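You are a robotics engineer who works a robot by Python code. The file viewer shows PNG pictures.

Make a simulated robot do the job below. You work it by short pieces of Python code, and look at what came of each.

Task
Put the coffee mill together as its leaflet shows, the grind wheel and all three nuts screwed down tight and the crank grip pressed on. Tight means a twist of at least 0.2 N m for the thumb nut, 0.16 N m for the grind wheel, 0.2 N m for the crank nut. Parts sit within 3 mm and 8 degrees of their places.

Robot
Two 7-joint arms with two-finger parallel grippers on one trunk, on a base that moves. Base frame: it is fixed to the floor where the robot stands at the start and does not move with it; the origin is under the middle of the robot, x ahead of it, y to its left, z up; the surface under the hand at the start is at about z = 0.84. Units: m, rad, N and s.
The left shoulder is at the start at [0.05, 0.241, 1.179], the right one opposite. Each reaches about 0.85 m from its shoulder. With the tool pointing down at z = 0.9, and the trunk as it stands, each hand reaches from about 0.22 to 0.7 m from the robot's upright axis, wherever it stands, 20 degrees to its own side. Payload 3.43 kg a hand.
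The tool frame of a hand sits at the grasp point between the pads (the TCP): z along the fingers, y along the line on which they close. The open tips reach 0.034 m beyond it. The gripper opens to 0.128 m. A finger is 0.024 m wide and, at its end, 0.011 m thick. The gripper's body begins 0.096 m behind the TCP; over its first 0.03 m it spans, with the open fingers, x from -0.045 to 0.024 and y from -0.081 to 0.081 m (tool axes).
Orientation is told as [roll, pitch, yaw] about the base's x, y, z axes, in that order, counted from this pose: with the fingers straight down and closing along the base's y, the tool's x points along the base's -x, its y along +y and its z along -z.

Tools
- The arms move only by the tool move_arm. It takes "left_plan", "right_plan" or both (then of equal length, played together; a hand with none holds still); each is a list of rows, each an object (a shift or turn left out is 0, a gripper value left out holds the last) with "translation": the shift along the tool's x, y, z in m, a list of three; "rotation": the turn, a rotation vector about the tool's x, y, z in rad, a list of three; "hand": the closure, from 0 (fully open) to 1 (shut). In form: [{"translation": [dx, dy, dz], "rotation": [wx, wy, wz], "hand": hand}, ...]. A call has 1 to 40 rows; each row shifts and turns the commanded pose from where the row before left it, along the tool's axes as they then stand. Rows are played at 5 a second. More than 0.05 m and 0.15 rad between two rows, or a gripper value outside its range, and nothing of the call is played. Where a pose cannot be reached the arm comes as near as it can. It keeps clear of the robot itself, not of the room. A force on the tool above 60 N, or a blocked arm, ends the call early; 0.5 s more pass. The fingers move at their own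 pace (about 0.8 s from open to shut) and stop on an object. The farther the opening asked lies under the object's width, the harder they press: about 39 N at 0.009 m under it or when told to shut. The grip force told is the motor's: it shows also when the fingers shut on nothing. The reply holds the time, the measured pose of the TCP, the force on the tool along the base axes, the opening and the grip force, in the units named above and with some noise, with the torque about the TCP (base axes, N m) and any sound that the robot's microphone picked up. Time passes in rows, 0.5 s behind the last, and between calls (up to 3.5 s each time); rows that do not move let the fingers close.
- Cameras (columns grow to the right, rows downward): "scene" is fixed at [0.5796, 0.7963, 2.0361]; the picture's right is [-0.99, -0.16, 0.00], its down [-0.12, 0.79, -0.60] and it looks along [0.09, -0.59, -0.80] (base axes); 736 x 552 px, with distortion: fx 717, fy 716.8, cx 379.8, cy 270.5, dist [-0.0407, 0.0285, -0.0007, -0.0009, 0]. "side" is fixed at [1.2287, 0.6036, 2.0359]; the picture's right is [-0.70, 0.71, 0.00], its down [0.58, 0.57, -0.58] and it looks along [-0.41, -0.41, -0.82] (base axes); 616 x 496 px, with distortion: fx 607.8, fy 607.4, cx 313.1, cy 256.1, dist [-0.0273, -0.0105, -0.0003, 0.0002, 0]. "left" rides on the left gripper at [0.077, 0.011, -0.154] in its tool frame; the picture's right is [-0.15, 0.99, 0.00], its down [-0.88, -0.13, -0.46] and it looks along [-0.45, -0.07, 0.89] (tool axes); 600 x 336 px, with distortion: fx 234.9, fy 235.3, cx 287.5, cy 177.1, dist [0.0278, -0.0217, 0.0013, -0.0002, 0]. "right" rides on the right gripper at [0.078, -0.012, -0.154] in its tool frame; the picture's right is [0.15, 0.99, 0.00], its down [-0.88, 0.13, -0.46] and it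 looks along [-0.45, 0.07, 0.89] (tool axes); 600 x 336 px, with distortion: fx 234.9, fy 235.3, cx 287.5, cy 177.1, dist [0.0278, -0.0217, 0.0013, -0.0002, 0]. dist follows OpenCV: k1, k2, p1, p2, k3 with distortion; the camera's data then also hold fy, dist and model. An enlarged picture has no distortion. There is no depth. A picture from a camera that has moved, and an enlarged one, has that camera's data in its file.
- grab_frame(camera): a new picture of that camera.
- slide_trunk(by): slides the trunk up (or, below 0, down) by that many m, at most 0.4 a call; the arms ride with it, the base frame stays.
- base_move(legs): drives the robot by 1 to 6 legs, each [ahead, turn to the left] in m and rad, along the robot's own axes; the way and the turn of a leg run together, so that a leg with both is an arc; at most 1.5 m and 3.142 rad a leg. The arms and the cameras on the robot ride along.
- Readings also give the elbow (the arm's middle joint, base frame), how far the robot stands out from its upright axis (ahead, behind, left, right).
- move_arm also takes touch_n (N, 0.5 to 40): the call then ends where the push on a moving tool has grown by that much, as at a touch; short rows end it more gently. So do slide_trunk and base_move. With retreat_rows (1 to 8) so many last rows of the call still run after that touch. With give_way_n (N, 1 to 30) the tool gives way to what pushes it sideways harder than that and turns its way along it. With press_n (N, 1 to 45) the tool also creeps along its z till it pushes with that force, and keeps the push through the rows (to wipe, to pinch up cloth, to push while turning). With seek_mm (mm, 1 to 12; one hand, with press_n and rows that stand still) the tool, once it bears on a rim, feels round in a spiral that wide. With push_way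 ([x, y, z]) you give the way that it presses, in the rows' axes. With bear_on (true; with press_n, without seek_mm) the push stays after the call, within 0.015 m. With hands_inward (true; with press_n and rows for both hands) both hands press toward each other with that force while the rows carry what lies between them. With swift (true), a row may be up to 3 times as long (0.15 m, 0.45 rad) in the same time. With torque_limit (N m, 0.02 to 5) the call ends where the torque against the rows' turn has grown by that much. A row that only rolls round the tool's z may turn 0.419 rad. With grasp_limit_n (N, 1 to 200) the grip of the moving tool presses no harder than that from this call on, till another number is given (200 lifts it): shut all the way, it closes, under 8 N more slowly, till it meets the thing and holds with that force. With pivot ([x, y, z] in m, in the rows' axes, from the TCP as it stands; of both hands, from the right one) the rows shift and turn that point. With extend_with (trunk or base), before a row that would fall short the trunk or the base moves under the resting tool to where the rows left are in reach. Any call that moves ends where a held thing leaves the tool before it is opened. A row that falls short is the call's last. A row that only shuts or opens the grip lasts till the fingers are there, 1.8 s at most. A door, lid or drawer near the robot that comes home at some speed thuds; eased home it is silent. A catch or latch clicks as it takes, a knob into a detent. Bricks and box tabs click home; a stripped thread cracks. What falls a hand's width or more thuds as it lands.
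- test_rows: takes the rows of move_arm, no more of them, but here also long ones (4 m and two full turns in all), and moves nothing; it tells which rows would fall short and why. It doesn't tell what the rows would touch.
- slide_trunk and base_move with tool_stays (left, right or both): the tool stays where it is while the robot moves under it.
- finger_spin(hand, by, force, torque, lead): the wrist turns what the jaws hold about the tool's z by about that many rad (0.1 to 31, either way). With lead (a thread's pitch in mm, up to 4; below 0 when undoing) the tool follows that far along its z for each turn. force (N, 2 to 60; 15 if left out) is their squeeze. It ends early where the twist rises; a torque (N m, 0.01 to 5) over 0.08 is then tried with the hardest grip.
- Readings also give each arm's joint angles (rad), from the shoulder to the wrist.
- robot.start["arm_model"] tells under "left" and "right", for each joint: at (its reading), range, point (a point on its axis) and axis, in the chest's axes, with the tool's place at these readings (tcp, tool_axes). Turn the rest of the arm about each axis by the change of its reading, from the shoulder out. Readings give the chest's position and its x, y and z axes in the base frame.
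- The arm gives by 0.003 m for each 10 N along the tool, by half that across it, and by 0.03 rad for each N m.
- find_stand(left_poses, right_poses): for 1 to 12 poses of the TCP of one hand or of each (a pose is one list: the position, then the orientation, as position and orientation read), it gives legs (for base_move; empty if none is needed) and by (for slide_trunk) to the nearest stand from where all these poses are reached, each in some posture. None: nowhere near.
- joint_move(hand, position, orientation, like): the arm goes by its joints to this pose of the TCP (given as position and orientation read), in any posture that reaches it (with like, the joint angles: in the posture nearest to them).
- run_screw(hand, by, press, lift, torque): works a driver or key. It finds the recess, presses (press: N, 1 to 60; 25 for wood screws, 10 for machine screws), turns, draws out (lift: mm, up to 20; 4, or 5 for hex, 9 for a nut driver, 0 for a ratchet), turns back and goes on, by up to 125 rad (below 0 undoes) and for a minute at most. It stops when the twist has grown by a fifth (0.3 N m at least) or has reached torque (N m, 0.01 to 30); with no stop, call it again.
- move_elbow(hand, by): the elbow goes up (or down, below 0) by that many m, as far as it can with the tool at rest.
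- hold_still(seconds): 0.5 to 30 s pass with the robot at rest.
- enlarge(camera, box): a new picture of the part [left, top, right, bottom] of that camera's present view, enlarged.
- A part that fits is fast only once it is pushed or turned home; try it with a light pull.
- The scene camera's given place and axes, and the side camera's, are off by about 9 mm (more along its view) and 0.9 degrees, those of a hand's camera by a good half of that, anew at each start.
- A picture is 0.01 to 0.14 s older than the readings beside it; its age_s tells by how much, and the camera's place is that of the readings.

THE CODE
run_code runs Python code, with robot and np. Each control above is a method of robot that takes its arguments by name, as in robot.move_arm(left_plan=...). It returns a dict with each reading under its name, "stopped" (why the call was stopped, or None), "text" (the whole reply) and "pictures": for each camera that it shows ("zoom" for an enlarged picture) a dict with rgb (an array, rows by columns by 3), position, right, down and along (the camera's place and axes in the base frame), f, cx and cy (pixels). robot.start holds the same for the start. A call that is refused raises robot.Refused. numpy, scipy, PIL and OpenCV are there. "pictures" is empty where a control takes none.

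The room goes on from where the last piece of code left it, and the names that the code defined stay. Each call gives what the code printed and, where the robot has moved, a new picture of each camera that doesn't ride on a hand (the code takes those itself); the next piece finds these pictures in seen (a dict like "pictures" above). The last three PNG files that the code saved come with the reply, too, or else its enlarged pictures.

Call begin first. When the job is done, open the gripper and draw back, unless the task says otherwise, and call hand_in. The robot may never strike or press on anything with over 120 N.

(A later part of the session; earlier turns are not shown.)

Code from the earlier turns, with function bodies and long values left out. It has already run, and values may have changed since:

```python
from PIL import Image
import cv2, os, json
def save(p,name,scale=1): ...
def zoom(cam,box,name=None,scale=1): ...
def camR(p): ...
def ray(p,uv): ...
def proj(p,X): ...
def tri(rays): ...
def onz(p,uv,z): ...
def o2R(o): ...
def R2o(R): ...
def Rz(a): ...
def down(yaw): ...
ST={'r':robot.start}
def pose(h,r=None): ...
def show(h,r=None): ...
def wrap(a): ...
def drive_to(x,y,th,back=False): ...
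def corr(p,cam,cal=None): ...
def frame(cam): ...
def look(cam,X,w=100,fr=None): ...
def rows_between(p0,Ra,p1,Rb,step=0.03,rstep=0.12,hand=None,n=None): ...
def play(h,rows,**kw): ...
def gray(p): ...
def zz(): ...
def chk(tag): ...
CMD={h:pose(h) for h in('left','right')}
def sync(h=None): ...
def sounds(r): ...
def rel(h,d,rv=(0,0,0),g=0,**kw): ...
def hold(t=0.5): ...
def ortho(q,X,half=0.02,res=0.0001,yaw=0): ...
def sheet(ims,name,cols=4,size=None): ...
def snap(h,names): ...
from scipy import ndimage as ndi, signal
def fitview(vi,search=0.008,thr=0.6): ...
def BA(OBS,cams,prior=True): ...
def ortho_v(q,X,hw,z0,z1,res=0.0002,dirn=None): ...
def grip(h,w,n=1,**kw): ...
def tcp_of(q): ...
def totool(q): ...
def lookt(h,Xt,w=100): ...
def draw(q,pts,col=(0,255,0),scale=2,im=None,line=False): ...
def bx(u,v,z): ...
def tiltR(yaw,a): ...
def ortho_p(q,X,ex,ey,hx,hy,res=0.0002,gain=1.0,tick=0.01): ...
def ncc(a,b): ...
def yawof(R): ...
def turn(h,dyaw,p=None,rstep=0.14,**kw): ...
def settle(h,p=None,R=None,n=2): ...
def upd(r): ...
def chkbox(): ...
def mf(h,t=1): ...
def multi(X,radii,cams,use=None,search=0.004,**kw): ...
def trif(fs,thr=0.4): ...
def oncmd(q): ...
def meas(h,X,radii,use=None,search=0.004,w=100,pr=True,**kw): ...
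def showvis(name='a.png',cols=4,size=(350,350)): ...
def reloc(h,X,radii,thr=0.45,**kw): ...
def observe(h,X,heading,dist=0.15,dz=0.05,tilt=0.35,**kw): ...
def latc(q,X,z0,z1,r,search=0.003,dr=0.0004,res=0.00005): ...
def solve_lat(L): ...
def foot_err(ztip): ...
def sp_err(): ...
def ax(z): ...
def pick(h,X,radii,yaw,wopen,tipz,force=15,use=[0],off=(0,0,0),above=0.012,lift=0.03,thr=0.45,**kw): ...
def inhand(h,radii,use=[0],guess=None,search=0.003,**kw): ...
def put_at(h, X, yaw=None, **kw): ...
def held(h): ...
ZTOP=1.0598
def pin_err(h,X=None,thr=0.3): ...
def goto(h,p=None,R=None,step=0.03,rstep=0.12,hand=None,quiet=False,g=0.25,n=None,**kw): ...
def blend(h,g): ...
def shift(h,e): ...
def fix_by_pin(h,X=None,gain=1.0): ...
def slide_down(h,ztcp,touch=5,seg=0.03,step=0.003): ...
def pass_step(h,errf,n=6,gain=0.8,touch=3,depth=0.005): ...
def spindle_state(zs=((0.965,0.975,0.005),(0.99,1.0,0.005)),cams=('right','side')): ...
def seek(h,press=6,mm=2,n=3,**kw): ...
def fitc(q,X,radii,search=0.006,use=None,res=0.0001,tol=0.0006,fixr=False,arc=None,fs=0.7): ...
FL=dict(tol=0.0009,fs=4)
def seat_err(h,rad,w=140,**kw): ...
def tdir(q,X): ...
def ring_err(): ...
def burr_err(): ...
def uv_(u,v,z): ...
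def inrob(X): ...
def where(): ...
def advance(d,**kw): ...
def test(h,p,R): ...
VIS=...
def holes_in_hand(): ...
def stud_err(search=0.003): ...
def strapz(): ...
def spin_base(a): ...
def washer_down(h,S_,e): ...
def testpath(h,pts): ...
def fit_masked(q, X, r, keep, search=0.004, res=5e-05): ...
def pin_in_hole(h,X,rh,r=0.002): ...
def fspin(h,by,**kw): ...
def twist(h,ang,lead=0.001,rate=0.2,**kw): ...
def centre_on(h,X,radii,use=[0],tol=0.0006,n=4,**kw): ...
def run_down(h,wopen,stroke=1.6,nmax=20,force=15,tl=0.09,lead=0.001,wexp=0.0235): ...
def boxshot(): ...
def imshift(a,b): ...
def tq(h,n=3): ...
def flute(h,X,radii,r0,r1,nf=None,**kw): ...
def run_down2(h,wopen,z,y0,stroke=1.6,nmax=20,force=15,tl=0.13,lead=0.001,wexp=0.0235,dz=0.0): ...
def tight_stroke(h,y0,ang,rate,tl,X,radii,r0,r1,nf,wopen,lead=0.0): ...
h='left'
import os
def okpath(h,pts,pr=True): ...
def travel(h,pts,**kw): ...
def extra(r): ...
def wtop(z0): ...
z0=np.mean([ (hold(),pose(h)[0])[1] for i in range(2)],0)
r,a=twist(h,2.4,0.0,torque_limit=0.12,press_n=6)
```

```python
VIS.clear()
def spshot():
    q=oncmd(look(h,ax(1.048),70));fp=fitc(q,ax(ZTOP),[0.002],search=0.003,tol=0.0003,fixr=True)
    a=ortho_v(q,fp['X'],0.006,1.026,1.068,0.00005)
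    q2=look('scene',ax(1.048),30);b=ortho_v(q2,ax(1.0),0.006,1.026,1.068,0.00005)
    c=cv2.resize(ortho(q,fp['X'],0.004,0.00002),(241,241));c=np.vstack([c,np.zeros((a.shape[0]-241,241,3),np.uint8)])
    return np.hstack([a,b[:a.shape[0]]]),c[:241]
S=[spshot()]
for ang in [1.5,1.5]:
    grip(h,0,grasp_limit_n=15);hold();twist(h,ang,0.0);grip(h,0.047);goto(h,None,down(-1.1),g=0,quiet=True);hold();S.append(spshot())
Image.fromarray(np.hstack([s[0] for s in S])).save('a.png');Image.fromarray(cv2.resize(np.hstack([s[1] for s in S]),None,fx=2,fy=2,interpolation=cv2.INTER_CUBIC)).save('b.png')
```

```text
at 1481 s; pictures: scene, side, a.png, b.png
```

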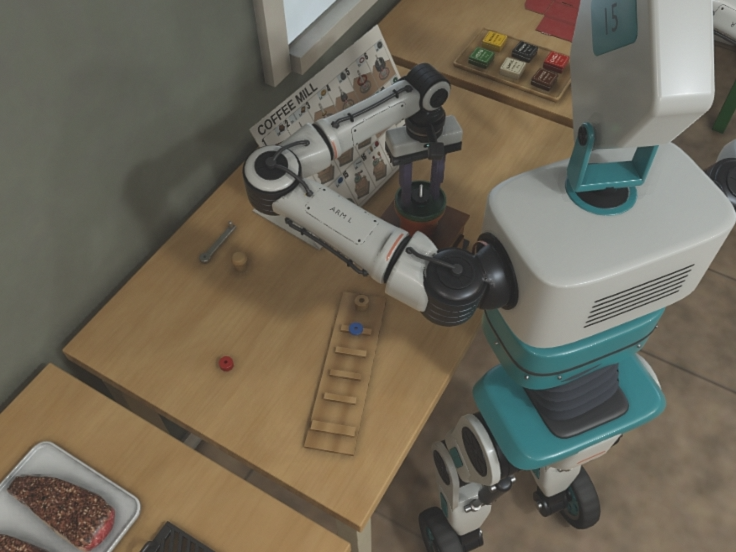

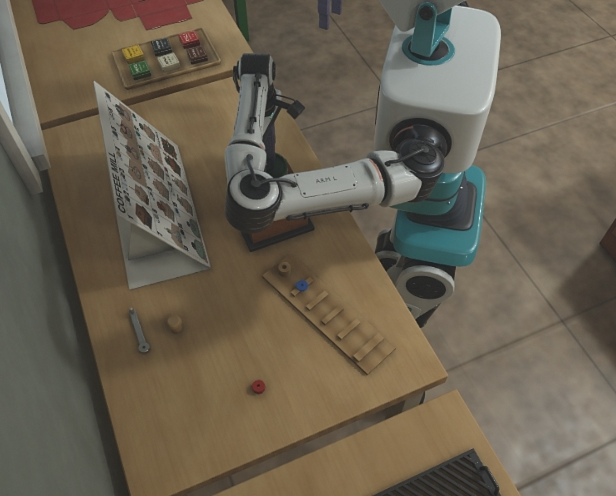

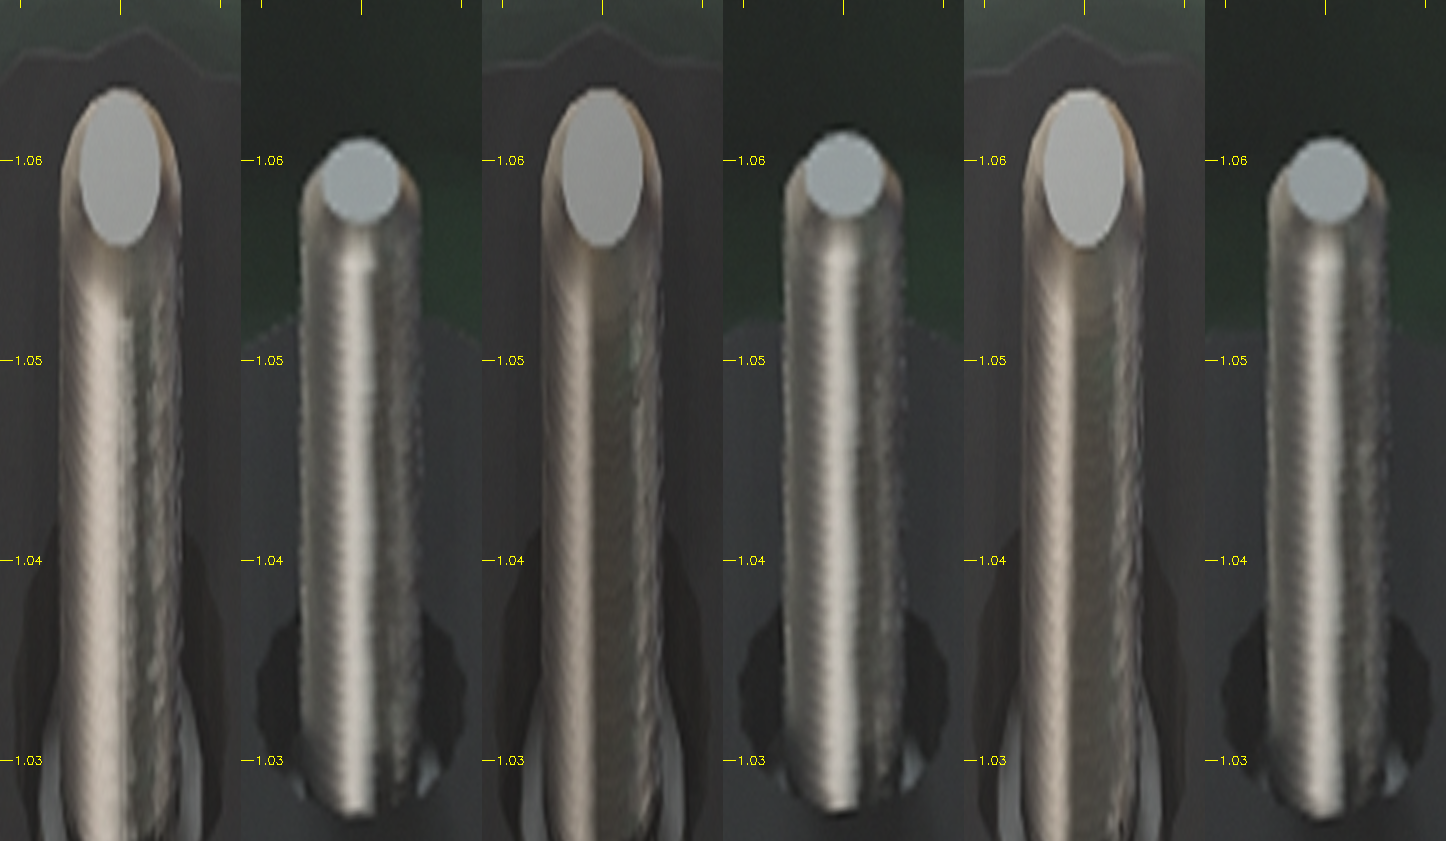

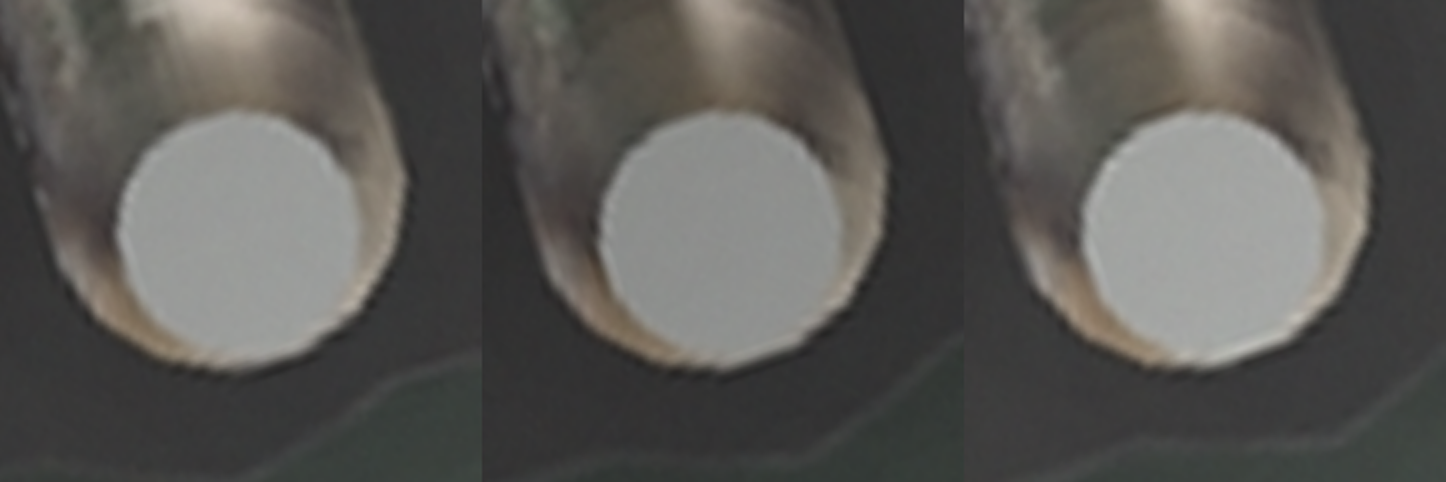

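```python
def freelen(z0=1.015,z1=1.068,pr=True):
    out=[]
    for c in ['scene']:
        q=look(c,ax(1.043),36);res=0.00005
        im=ortho_v(q,ax(1.0),0.008,z0,z1,res).astype(np.float32).mean(2)
        W=im.shape[1];col=im[int((z1-1.052)/res):int((z1-1.04)/res),60:].mean(0);m=col>(col.min()+0.25*(col.max()-col.min()));cx=60+int(np.mean(np.nonzero(m)[0]))
        pr_=ndi.gaussian_filter1d(im[:,cx-10:cx+10].mean(1),3);g=np.gradient(pr_)
        a=int((z1-1.064)/res);b=int((z1-1.057)/res);t=a+np.argmax(g[a:b])
        a=int((z1-1.035)/res);bt_=a+np.argmin(g[a:-5])
        out.append((bt_-t)*res*1000)
        if pr: print('  free length',round(out[-1],2),'top',round(z1-t*res,4),'low',round(z1-bt_*res,4))
    return out[0]
freelen();freelen()
p=robot.enlarge(camera='scene',box=[255,40,400,150])['pictures']['zoom'];save(p,'z0.png',1.5)
print(os.listdir('pics')[:20],len(os.listdir('pics')))
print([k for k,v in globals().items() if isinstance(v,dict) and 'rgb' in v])
```

```text
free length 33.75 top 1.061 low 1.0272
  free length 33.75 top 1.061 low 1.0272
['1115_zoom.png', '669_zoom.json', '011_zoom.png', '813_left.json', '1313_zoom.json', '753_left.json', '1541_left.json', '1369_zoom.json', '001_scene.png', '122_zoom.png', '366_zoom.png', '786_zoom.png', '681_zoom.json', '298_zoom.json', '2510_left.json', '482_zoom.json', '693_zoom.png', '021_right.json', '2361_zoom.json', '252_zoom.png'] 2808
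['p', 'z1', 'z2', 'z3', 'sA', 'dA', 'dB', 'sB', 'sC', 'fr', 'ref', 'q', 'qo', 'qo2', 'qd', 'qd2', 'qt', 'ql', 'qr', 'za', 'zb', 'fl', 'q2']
at 1481 s; pictures: z0.png
```

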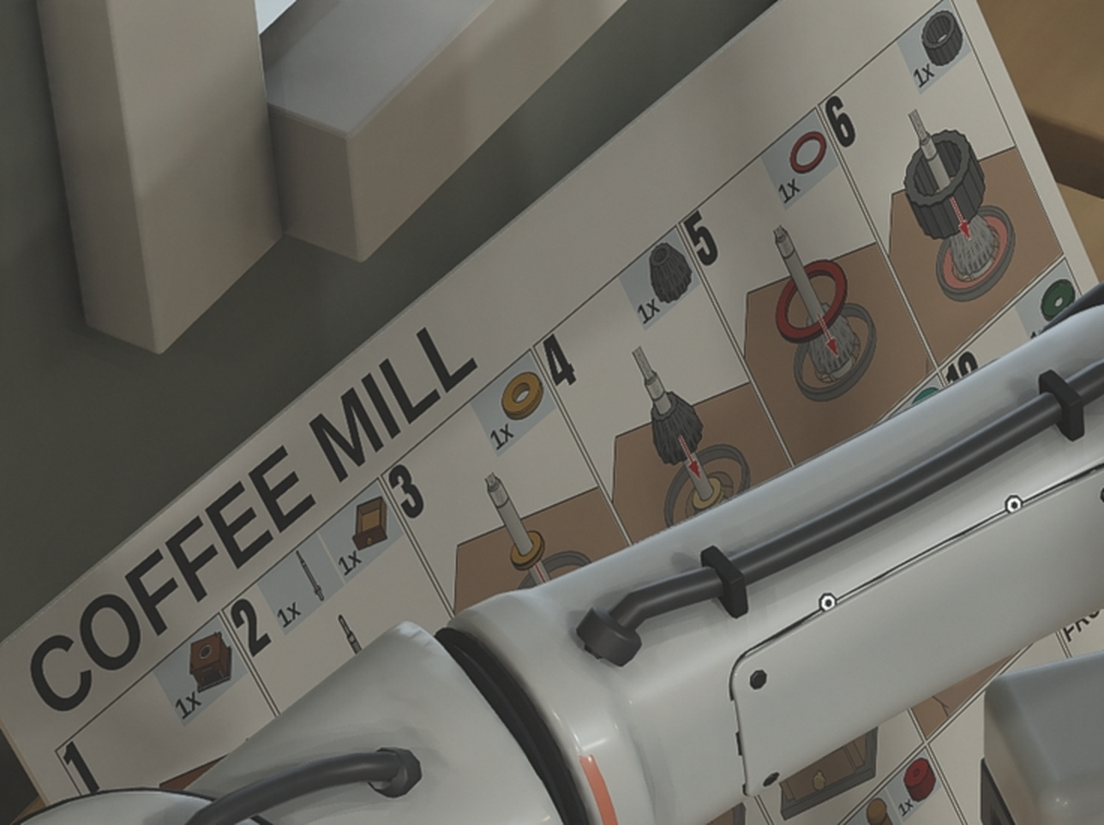

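```python
fl_=sorted([f for f in os.listdir('pics') if f.endswith('zoom.png')],key=lambda s:int(s.split('_')[0]))
ims=[]
for f_ in fl_[:48]:
    im=np.asarray(Image.open('pics/'+f_).convert('RGB').resize((240,180))).copy();cv2.putText(im,f_.split('_')[0],(3,15),0,0.5,(255,255,0));ims.append(im)
sheet(ims,'a.png',8,size=(240,180))
```

```text
at 1481 s; pictures: a.png
```

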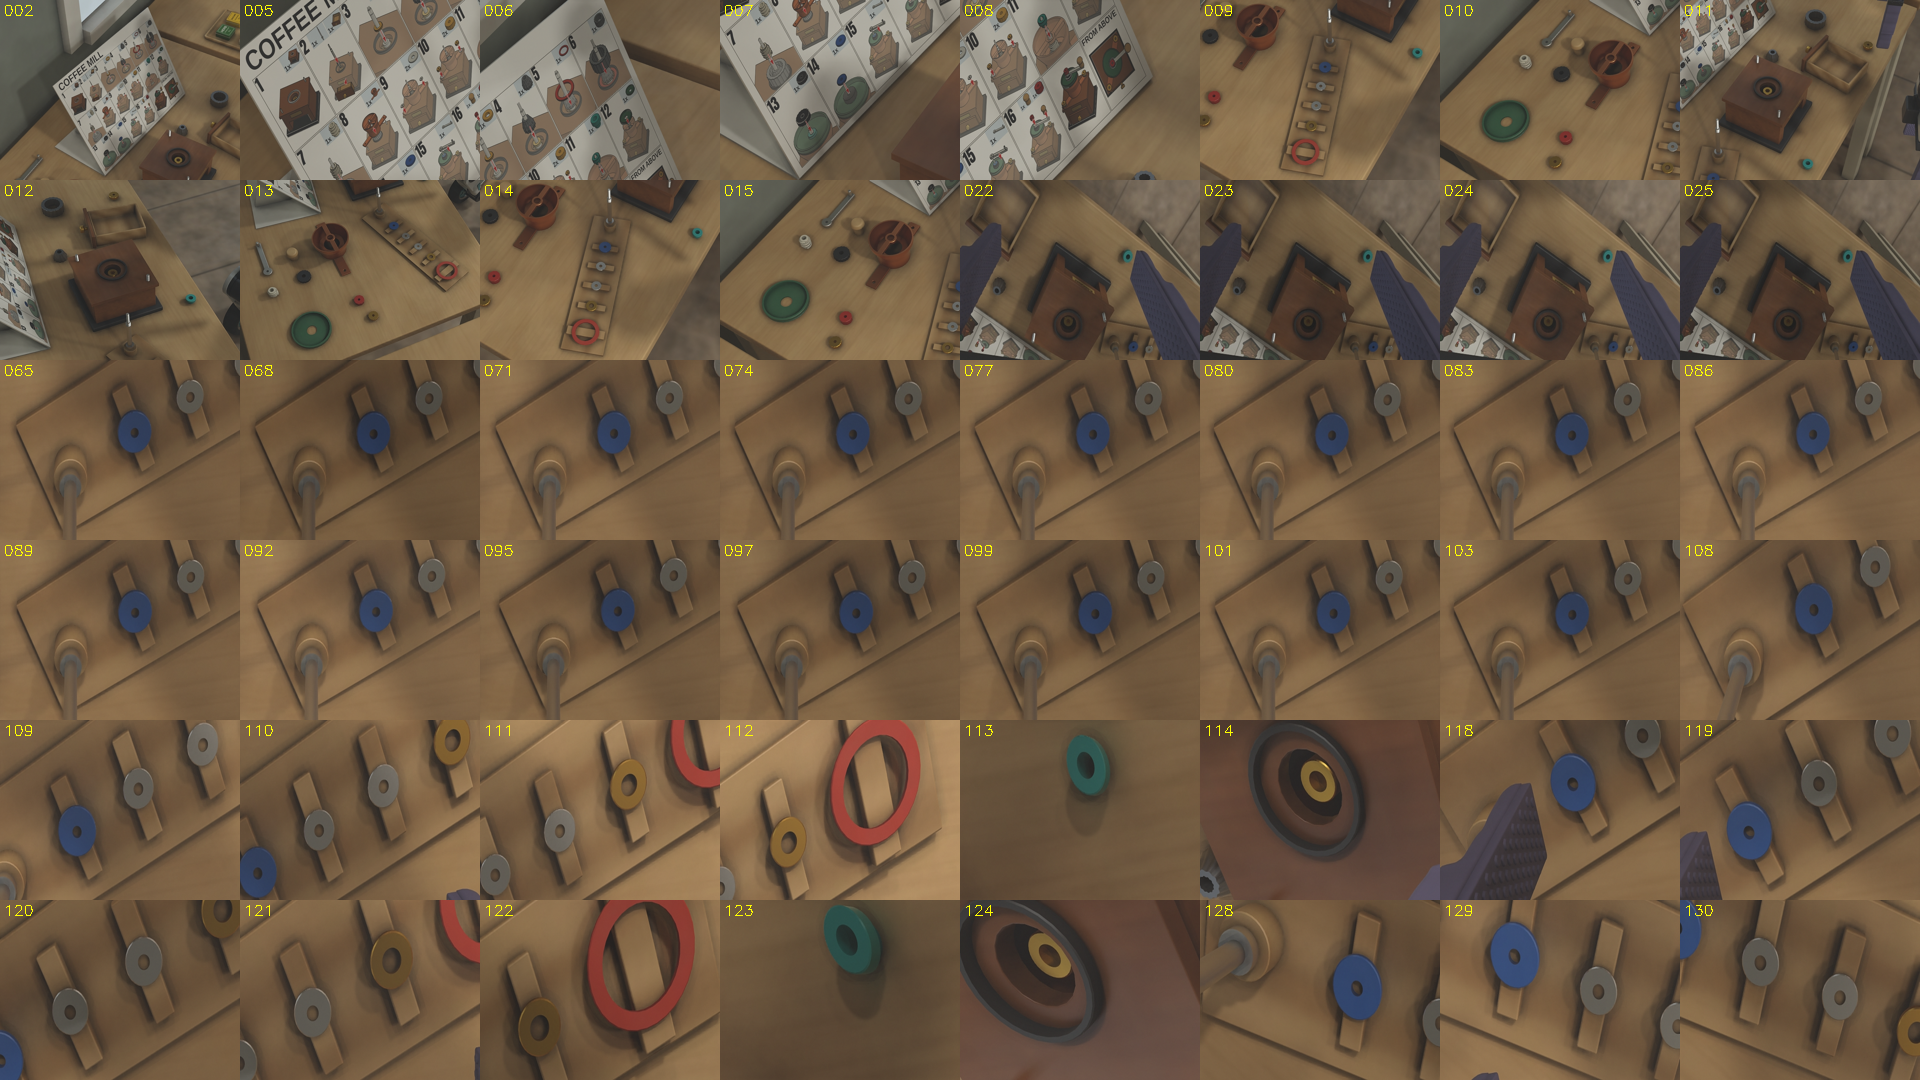

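```python
a=Image.open('pics/005_zoom.png').convert('RGB');print(a.size)
a.crop((int(a.width*0.15),int(a.height*0.02),int(a.width*0.75),int(a.height*0.62))).resize((1320,990),Image.LANCZOS).save('a.png')
sheet([np.asarray(Image.open('pics/%s_zoom.png'%n).convert('RGB')) for n in ['114','124','128','108']],'b.png',2,size=(720,480))
```

```text
(736, 550)
at 1481 s; pictures: a.png, b.png
```

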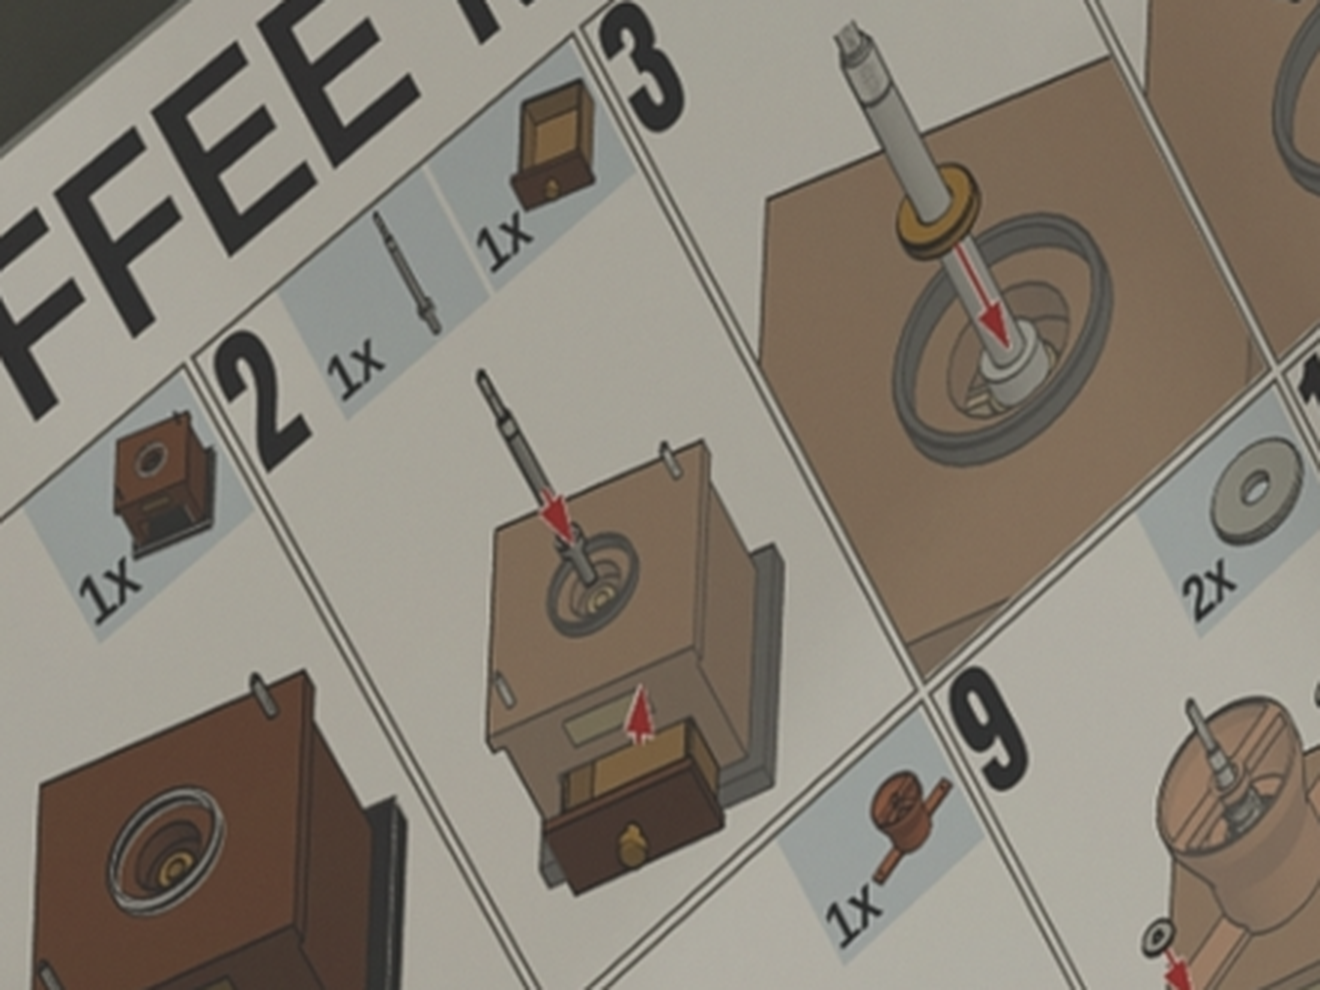

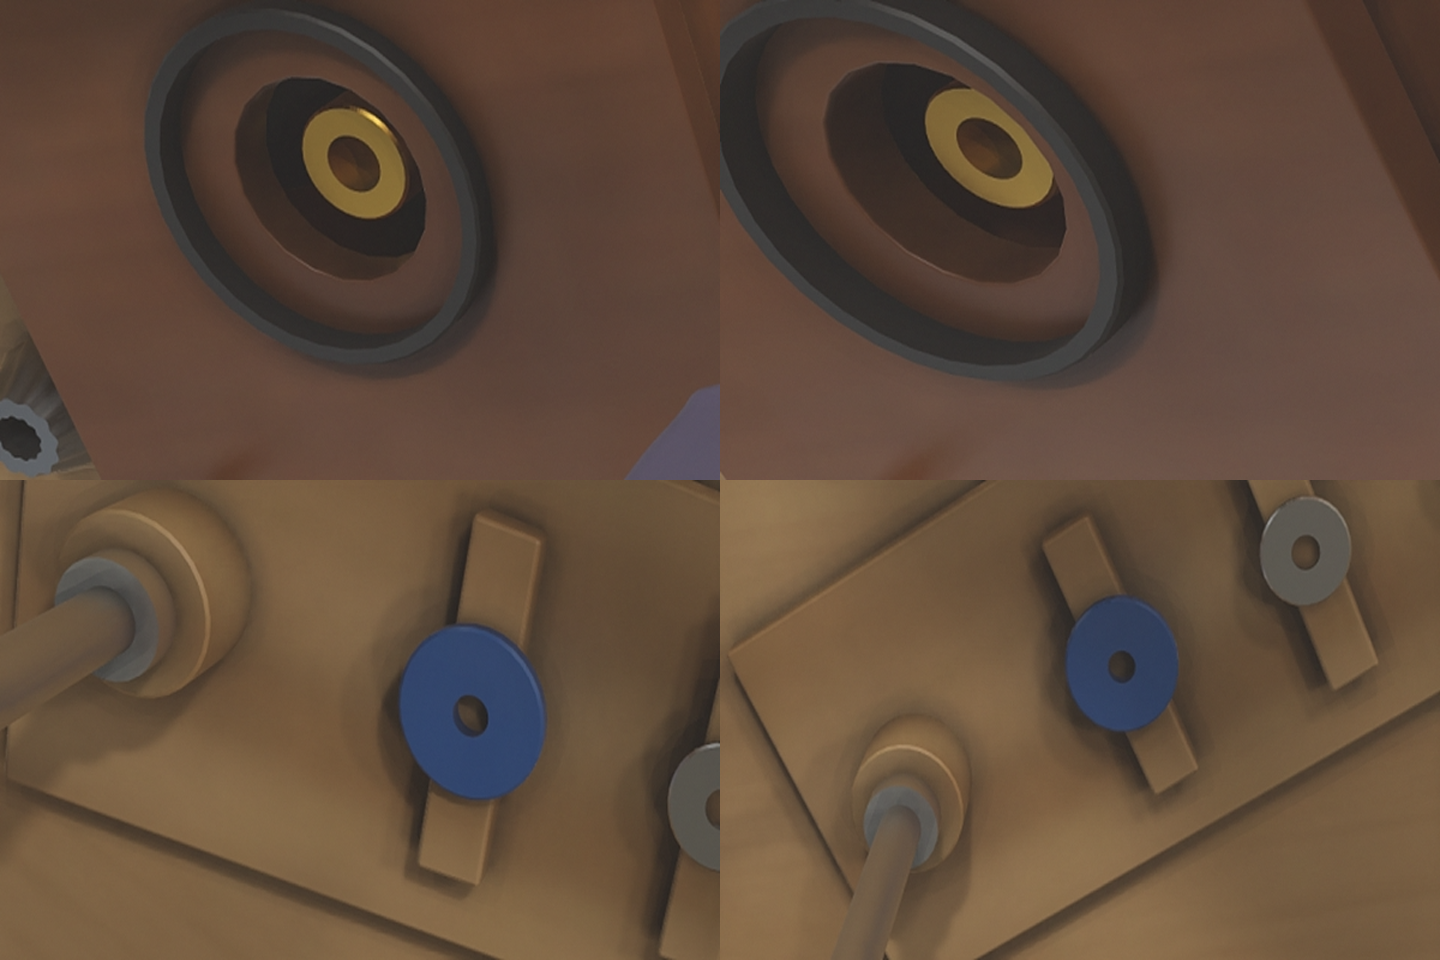

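```python
def pstroke(press,ang=2.4,y0=-0.3,force=200,tl=0.25,rate=0.2,z=None,wopen=0.047):
    goto(h,[*CMD[h][0][:2],z or CMD[h][0][2]],down(y0),g=0,quiet=True,rstep=0.14)
    grip(h,0,grasp_limit_n=force);hold();w0=ST['r'][h+'_width']
    p0=CMD[h][0].copy()
    r=play(h,[{}]*5,press_n=press,bear_on=True);print(' pressed',r[h+'_contact_force'],r[h+'_position'],r['stopped'],extra(r))
    r,a=twist(h,ang,0.0,rate=rate,torque_limit=tl,press_n=press);print(' turned',round(a,2),(r['stopped'] or '')[:80],extra(r),'T',r[h+'_torque'],'F',r[h+'_contact_force'],r[h+'_position'],w0,r[h+'_width'])
    F=r[h+'_contact_force'][2]
    if F>4: rel(h,[0,0,min(F*0.0003,0.012)*0.8],quiet=True)
    grip(h,wopen);hold();pm=pose(h)[0];CMD[h]=(np.array([p0[0],p0[1],pm[2]]),down(yawof(pose(h)[1])))
    goto(h,p0,down(-1.1),g=0,quiet=True,rstep=0.14);hold()
    return r
VIS.clear()
f=centre_on(h,ax(ZTOP),[0.002],tol=0.0005,fixr=True)
print(pose(h)[0])
pstroke(18,z=1.0555);freelen();print(pose(h)[0],CMD[h][0])
```

```text
tcp-part [0.02 2.29] [2.13] 0.72
  tcp-part [0.38 0.68] [2.15] 0.69
  tcp-part [0.36 0.66] [2.15] 0.69
  tcp-part [-0.5  -0.54] [2.15] 0.69
[ 0.6306 -0.139   1.0534]
 pressed [1.1, 1.0, 17.2] [0.6299, -0.1396, 1.0536] None []
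 turned 2.4  [] T [0.37, 0.1, 0.04] F [-1.0, 3.3, 18.1] [0.6304, -0.1384, 1.0517] 0.0342 0.0342
left at [ 0.6297 -0.1374  1.0513] err [-1.   2.4 -8.5] rot [ 0.005  0.001 -0.005] F [-1.3, 1.1, 9.0] w 0.0342 g 38.8   
  free length 34.2 top 1.0618 low 1.0276
[ 0.6303 -0.1381  1.0522] [ 0.6307 -0.1398  1.0555]
at 1497 s; pictures: scene, side, 2539_zoom.png, 2543_zoom.png, 2557_zoom.png
```

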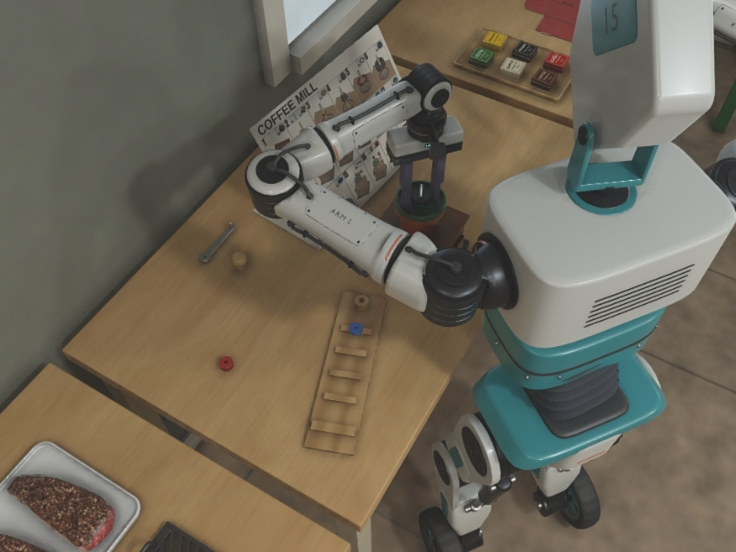

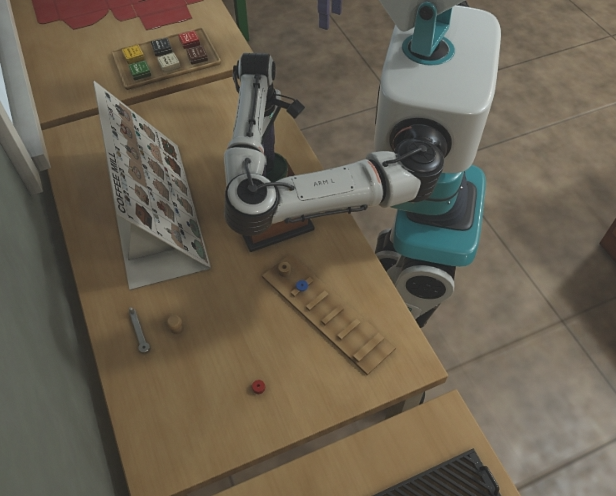

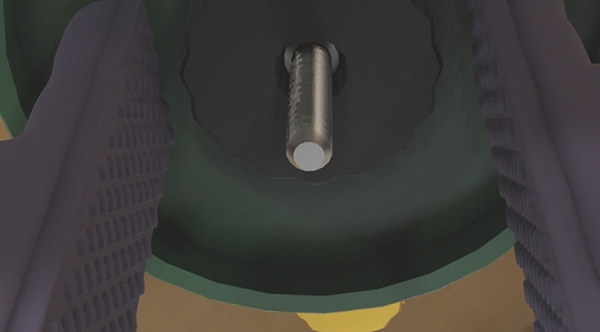

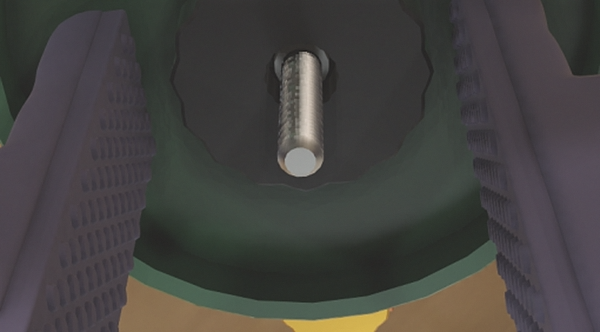

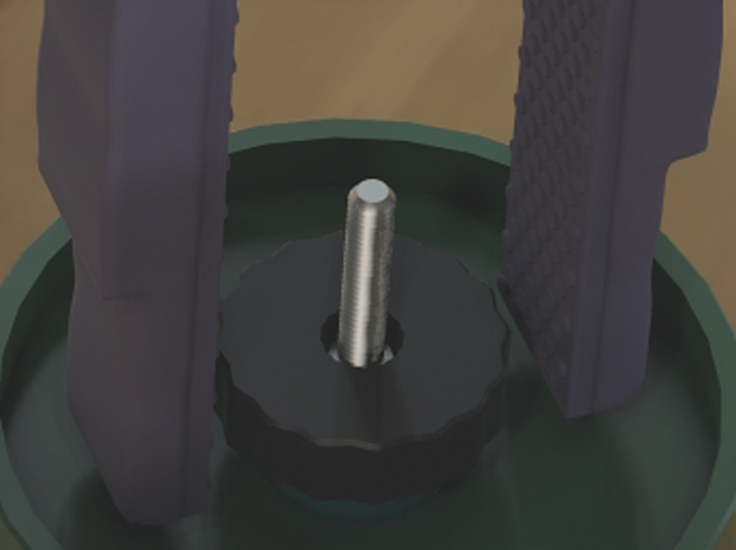

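```python
def avgp(h,n=3): return np.mean([(hold(),pose(h)[0])[1] for i in range(n)],0)
def settle(h,p,R,n=2):
    for k in range(n):
        pm=avgp(h,3);CMD[h]=(pm,CMD[h][1])
        if k and np.linalg.norm(pm-p)<0.0006: break
        goto(h,p,R,g=0,quiet=True,rstep=0.14)
        blend(h,0)
WC=np.array([0.6302,-0.1374,1.0545])
def pstroke(press,ang=2.4,y0=-0.3,force=200,tl=0.25,rate=0.2,wopen=0.047,C=None):
    C=WC if C is None else C
    goto(h,None,down(y0),g=0,quiet=True,rstep=0.14);settle(h,C,down(y0))
    grip(h,0,grasp_limit_n=force);r0=hold();w0=r0[h+'_width']
    r=play(h,[{}]*5,press_n=press,bear_on=True);print(' grip F',r0[h+'_mean force'],'pressed',r[h+'_contact_force'],r[h+'_torque'],r[h+'_position'],r['stopped'] or '',extra(r) or '')
    r,a=twist(h,ang,0.0,rate=rate,torque_limit=tl,press_n=press);print(' turned',round(a,2),(r['stopped'] or '')[:80],extra(r) or '','T',r[h+'_torque'],'F',r[h+'_contact_force'],r[h+'_position'],w0,r[h+'_width'])
    F=r[h+'_contact_force'][2]
    if F>4: play(h,[{'translation':[0,0,-F*0.0003/2]}]*2)
    grip(h,wopen);hold();CMD[h]=(avgp(h,2),down(yawof(pose(h)[1])))
    return r
for k in range(3):
    r=pstroke(18)
    goto(h,None,down(-1.1),g=0,quiet=True,rstep=0.14);hold();freelen()
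    if r['stopped']: break
save(look('scene',ax(1.03),50),'a.png')
```

```text
 grip F [-0.09, 0.4, 0.23] pressed [0.0, 2.5, 17.5] [0.24, -0.07, 0.02] [0.631, -0.1367, 1.0538]  
 turned 2.4   T [0.16, 0.05, 0.06] F [-0.7, 1.5, 18.2] [0.6309, -0.1372, 1.0542] 0.0343 0.0343
left at [ 0.6311 -0.1381  1.0497] err [-0.9  0.5 -4. ] rot [-0.001 -0.    -0.004] F [-0.1, 0.9, 0.0] w 0.0473 g 0.0   
  free length 34.6 top 1.0616 low 1.027
left at [ 0.6314 -0.1361  1.0494] err [-0.6  2.5 -4.3] rot [-0.001 -0.003 -0.001] F [0.2, -0.5, -0.8] w 0.0473 g 0.1   
 grip F [0.11, -0.27, 0.15] pressed [1.0, 1.4, 18.7] [0.2, -0.15, 0.01] [0.6299, -0.1367, 1.0531]  
 turned 2.4   T [0.0, -0.04, 0.06] F [0.5, 0.1, 16.0] [0.6297, -0.1381, 1.0537] 0.0341 0.0341
left at [ 0.6319 -0.1357  1.0501] err [ 2.1  2.1 -3.8] rot [-0.     0.002  0.001] F [-0.3, 0.0, 0.7] w 0.0471 g 0.0   
  free length 34.6 top 1.0618 low 1.0272
left at [ 0.6311 -0.1354  1.0501] err [ 1.3  2.4 -3.8] rot [-0.    -0.001 -0.003] F [0.0, -0.2, -0.1] w 0.0471 g 0.1   
 grip F [-0.09, 0.42, 0.29] pressed [0.1, 1.3, 17.7] [0.18, -0.02, -0.02] [0.6297, -0.1379, 1.0561]  
 turned 2.4   T [0.17, -0.09, 0.02] F [0.6, 0.4, 20.2] [0.6294, -0.1371, 1.0548] 0.0343 0.0343
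  free length 34.7 top 1.0618 low 1.0271
at 1552 s; pictures: scene, side, a.png
```

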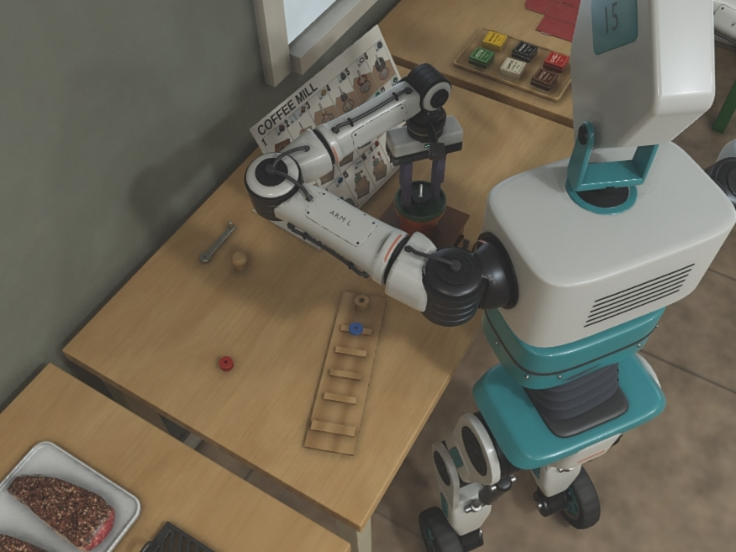

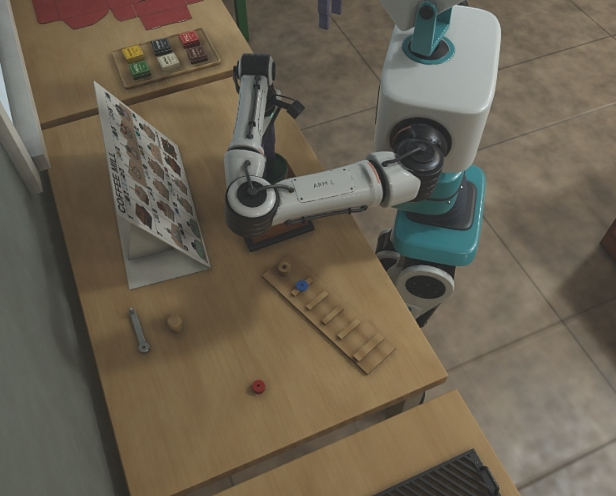

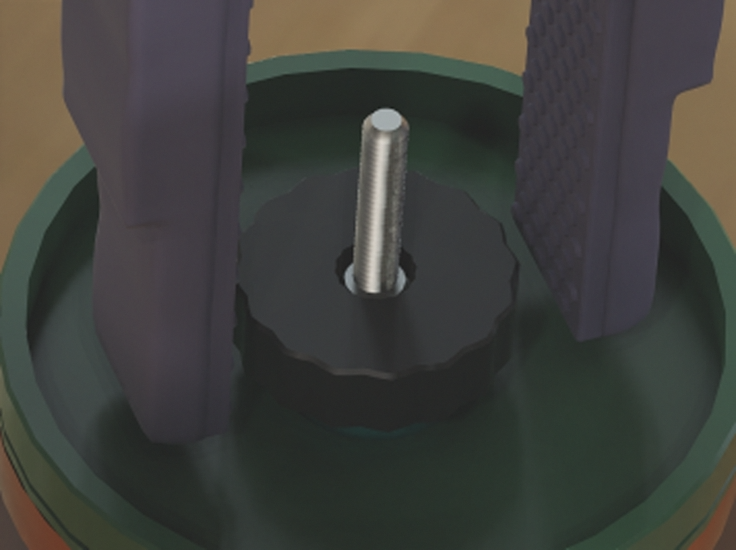

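```python
for k in range(2):
    r=pstroke(32,tl=0.3)
    goto(h,CMD[h][0]+[0,0,0.002],down(-1.1),g=0,quiet=True,rstep=0.14);hold();freelen()
    if r['stopped']: break
save(look('scene',ax(1.03),50),'a.png')
```

```text
grip F [-0.12, -0.02, 0.06] pressed [0.7, 1.2, 33.3] [0.18, -0.06, -0.02] [0.6299, -0.1379, 1.0536]  
 turned 2.4   T [0.16, 0.17, 0.05] F [-1.4, 0.4, 32.0] [0.6287, -0.1392, 1.0525] 0.034 0.0339
  free length 34.7 top 1.0614 low 1.0268
left at [ 0.6322 -0.1369  1.0483] err [ 2.1  0.2 -5.9] rot [0.003 0.001 0.001] F [0.0, 0.3, -0.2] w 0.0474 g 0.0   
 grip F [0.34, -0.15, -0.06] pressed [-0.4, 2.1, 32.4] [0.16, -0.03, -0.03] [0.6305, -0.1377, 1.0526]  
 turned 2.4   T [0.13, 0.07, 0.06] F [-0.2, 1.3, 31.2] [0.6296, -0.137, 1.0516] 0.0343 0.0342
left at [ 0.6317 -0.1369  1.0489] err [ 1.   1.8 -5.7] rot [-0.003  0.003 -0.002] F [0.2, 0.7, -0.5] w 0.0472 g 0.0   
  free length 34.7 top 1.0612 low 1.0264
at 1588 s; pictures: scene, side, a.png
```

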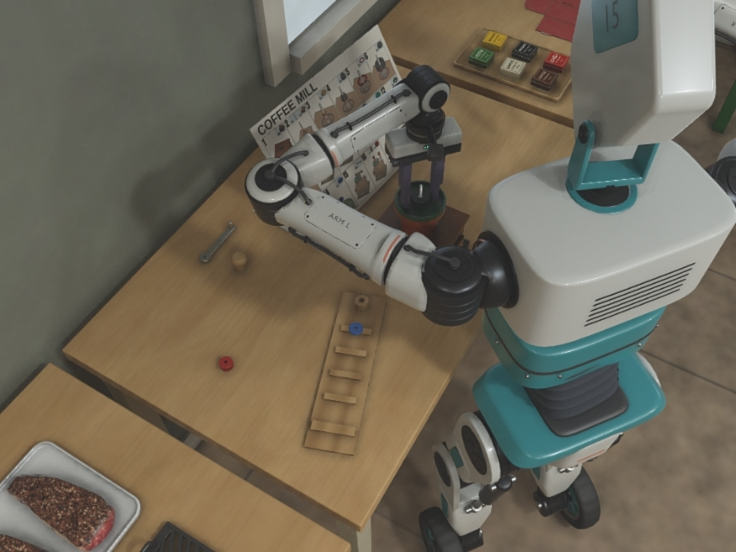

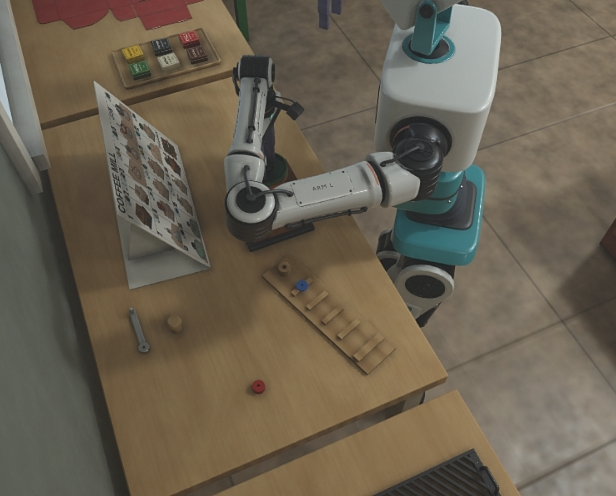

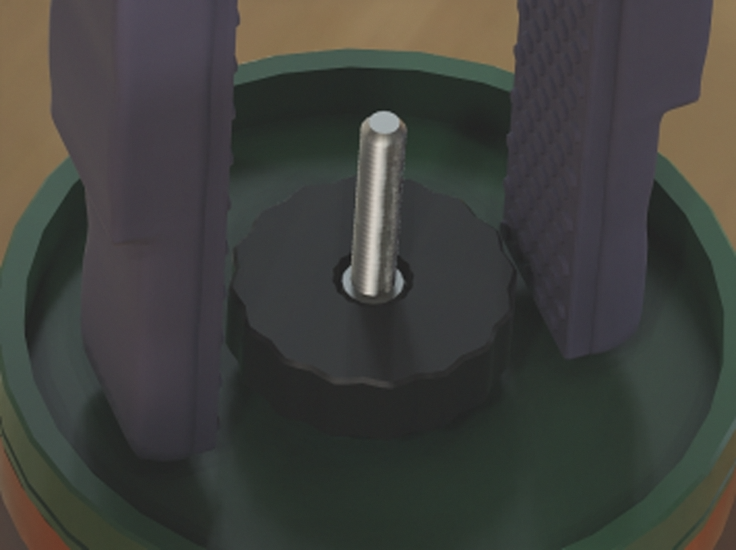

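```python
VIS.clear();wtop(1.031);wtop(1.031)
q=look('scene',ax(1.03),45);VIS.append(ortho_v(q,ax(1.03),0.035,0.995,1.065,0.00015))
showvis(size=(560,560))
```

```text
wheel top z 1.0377 side [0.33 0.11] tip [ 0.6292 -0.1377  1.0598] 0.46 0.76 [18.71]
  wheel top z 1.0377 side [0.33 0.11] tip [ 0.6292 -0.1377  1.0598] 0.52 0.76 [18.71]
at 1588 s; pictures: a.png
```

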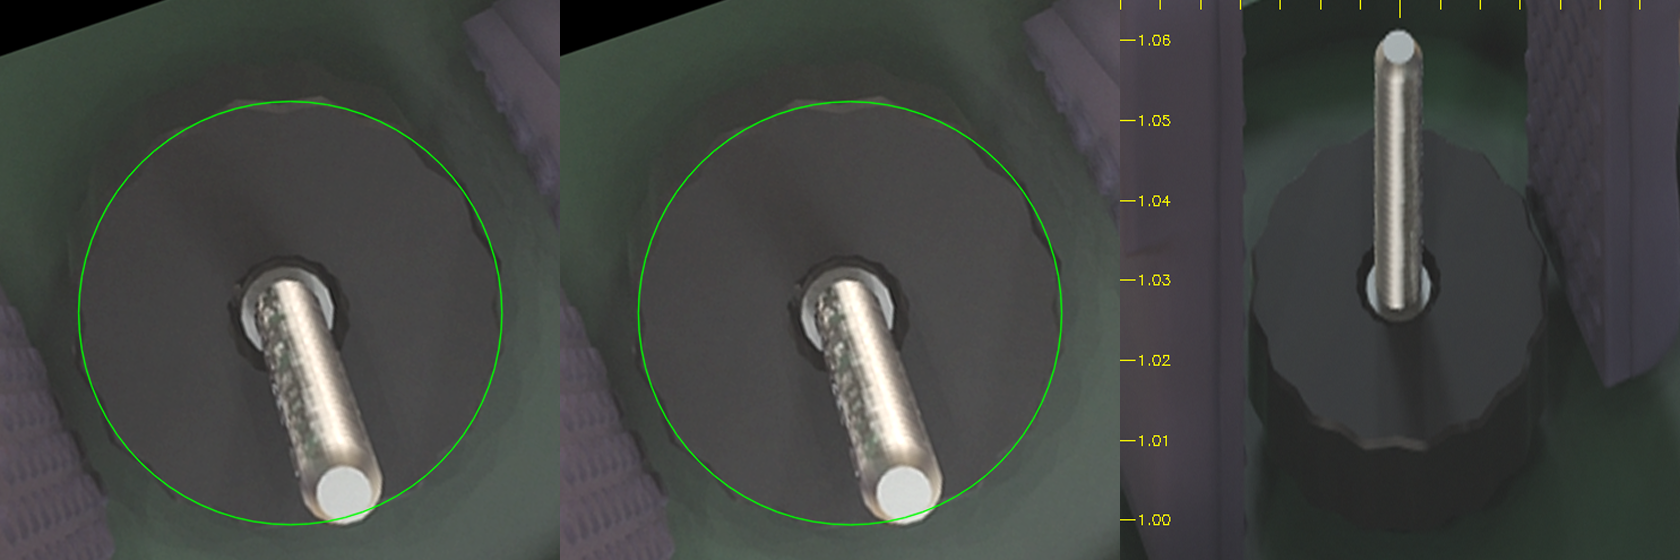

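```python
WC=np.array([0.6300,-0.1375,1.0535])
def shoulder_gap():
    q=look('scene',ax(1.04),45);VIS.append(ortho_v(q,ax(1.03),0.022,1.005,1.065,0.0001))
VIS.clear()
for k in range(2):
    r=pstroke(32,tl=0.22)
    goto(h,CMD[h][0]+[0,0,0.003],down(-1.1),g=0,quiet=True,rstep=0.14);hold();shoulder_gap()
    if r['stopped']: break
showvis(size=(440,600))
```

```text
left at [ 0.6315 -0.137   1.0491] err [ 0.8  1.7 -5.5] rot [ 0.004 -0.002  0.001] F [-0.4, 0.0, -0.2] w 0.0472 g 0.1   
 grip F [0.06, -0.3, 0.37] pressed [0.0, 1.8, 32.7] [0.16, -0.04, -0.01] [0.6287, -0.1383, 1.0527]  
 turned 2.4   T [0.16, 0.26, 0.01] F [-1.5, 0.8, 32.7] [0.6287, -0.1386, 1.0525] 0.0342 0.0341
left at [ 0.6313 -0.1383  1.0501] err [ 1.7 -0.5 -5.6] rot [-0.005  0.004  0.003] F [-1.0, -0.2, -0.4] w 0.0473 g 0.0   
left at [ 0.6292 -0.1389  1.0494] err [-0.4 -1.1 -6.3] rot [-0.002  0.003  0.005] F [0.0, 0.5, 0.4] w 0.0473 g 0.0   
 grip F [0.47, -0.03, -0.24] pressed [0.9, 2.6, 32.5] [0.19, -0.08, 0.05] [0.6283, -0.1392, 1.0525]  
 turned 2.4   T [0.14, 0.07, 0.12] F [1.8, 1.8, 32.0] [0.6288, -0.1387, 1.0533] 0.0343 0.0343
left at [ 0.6293 -0.1383  1.049 ] err [-0.9  0.8 -6.8] rot [-0.004  0.003  0.003] F [-0.2, 0.2, -0.6] w 0.0472 g 0.1
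at 1625 s; pictures: scene, side, a.png
```

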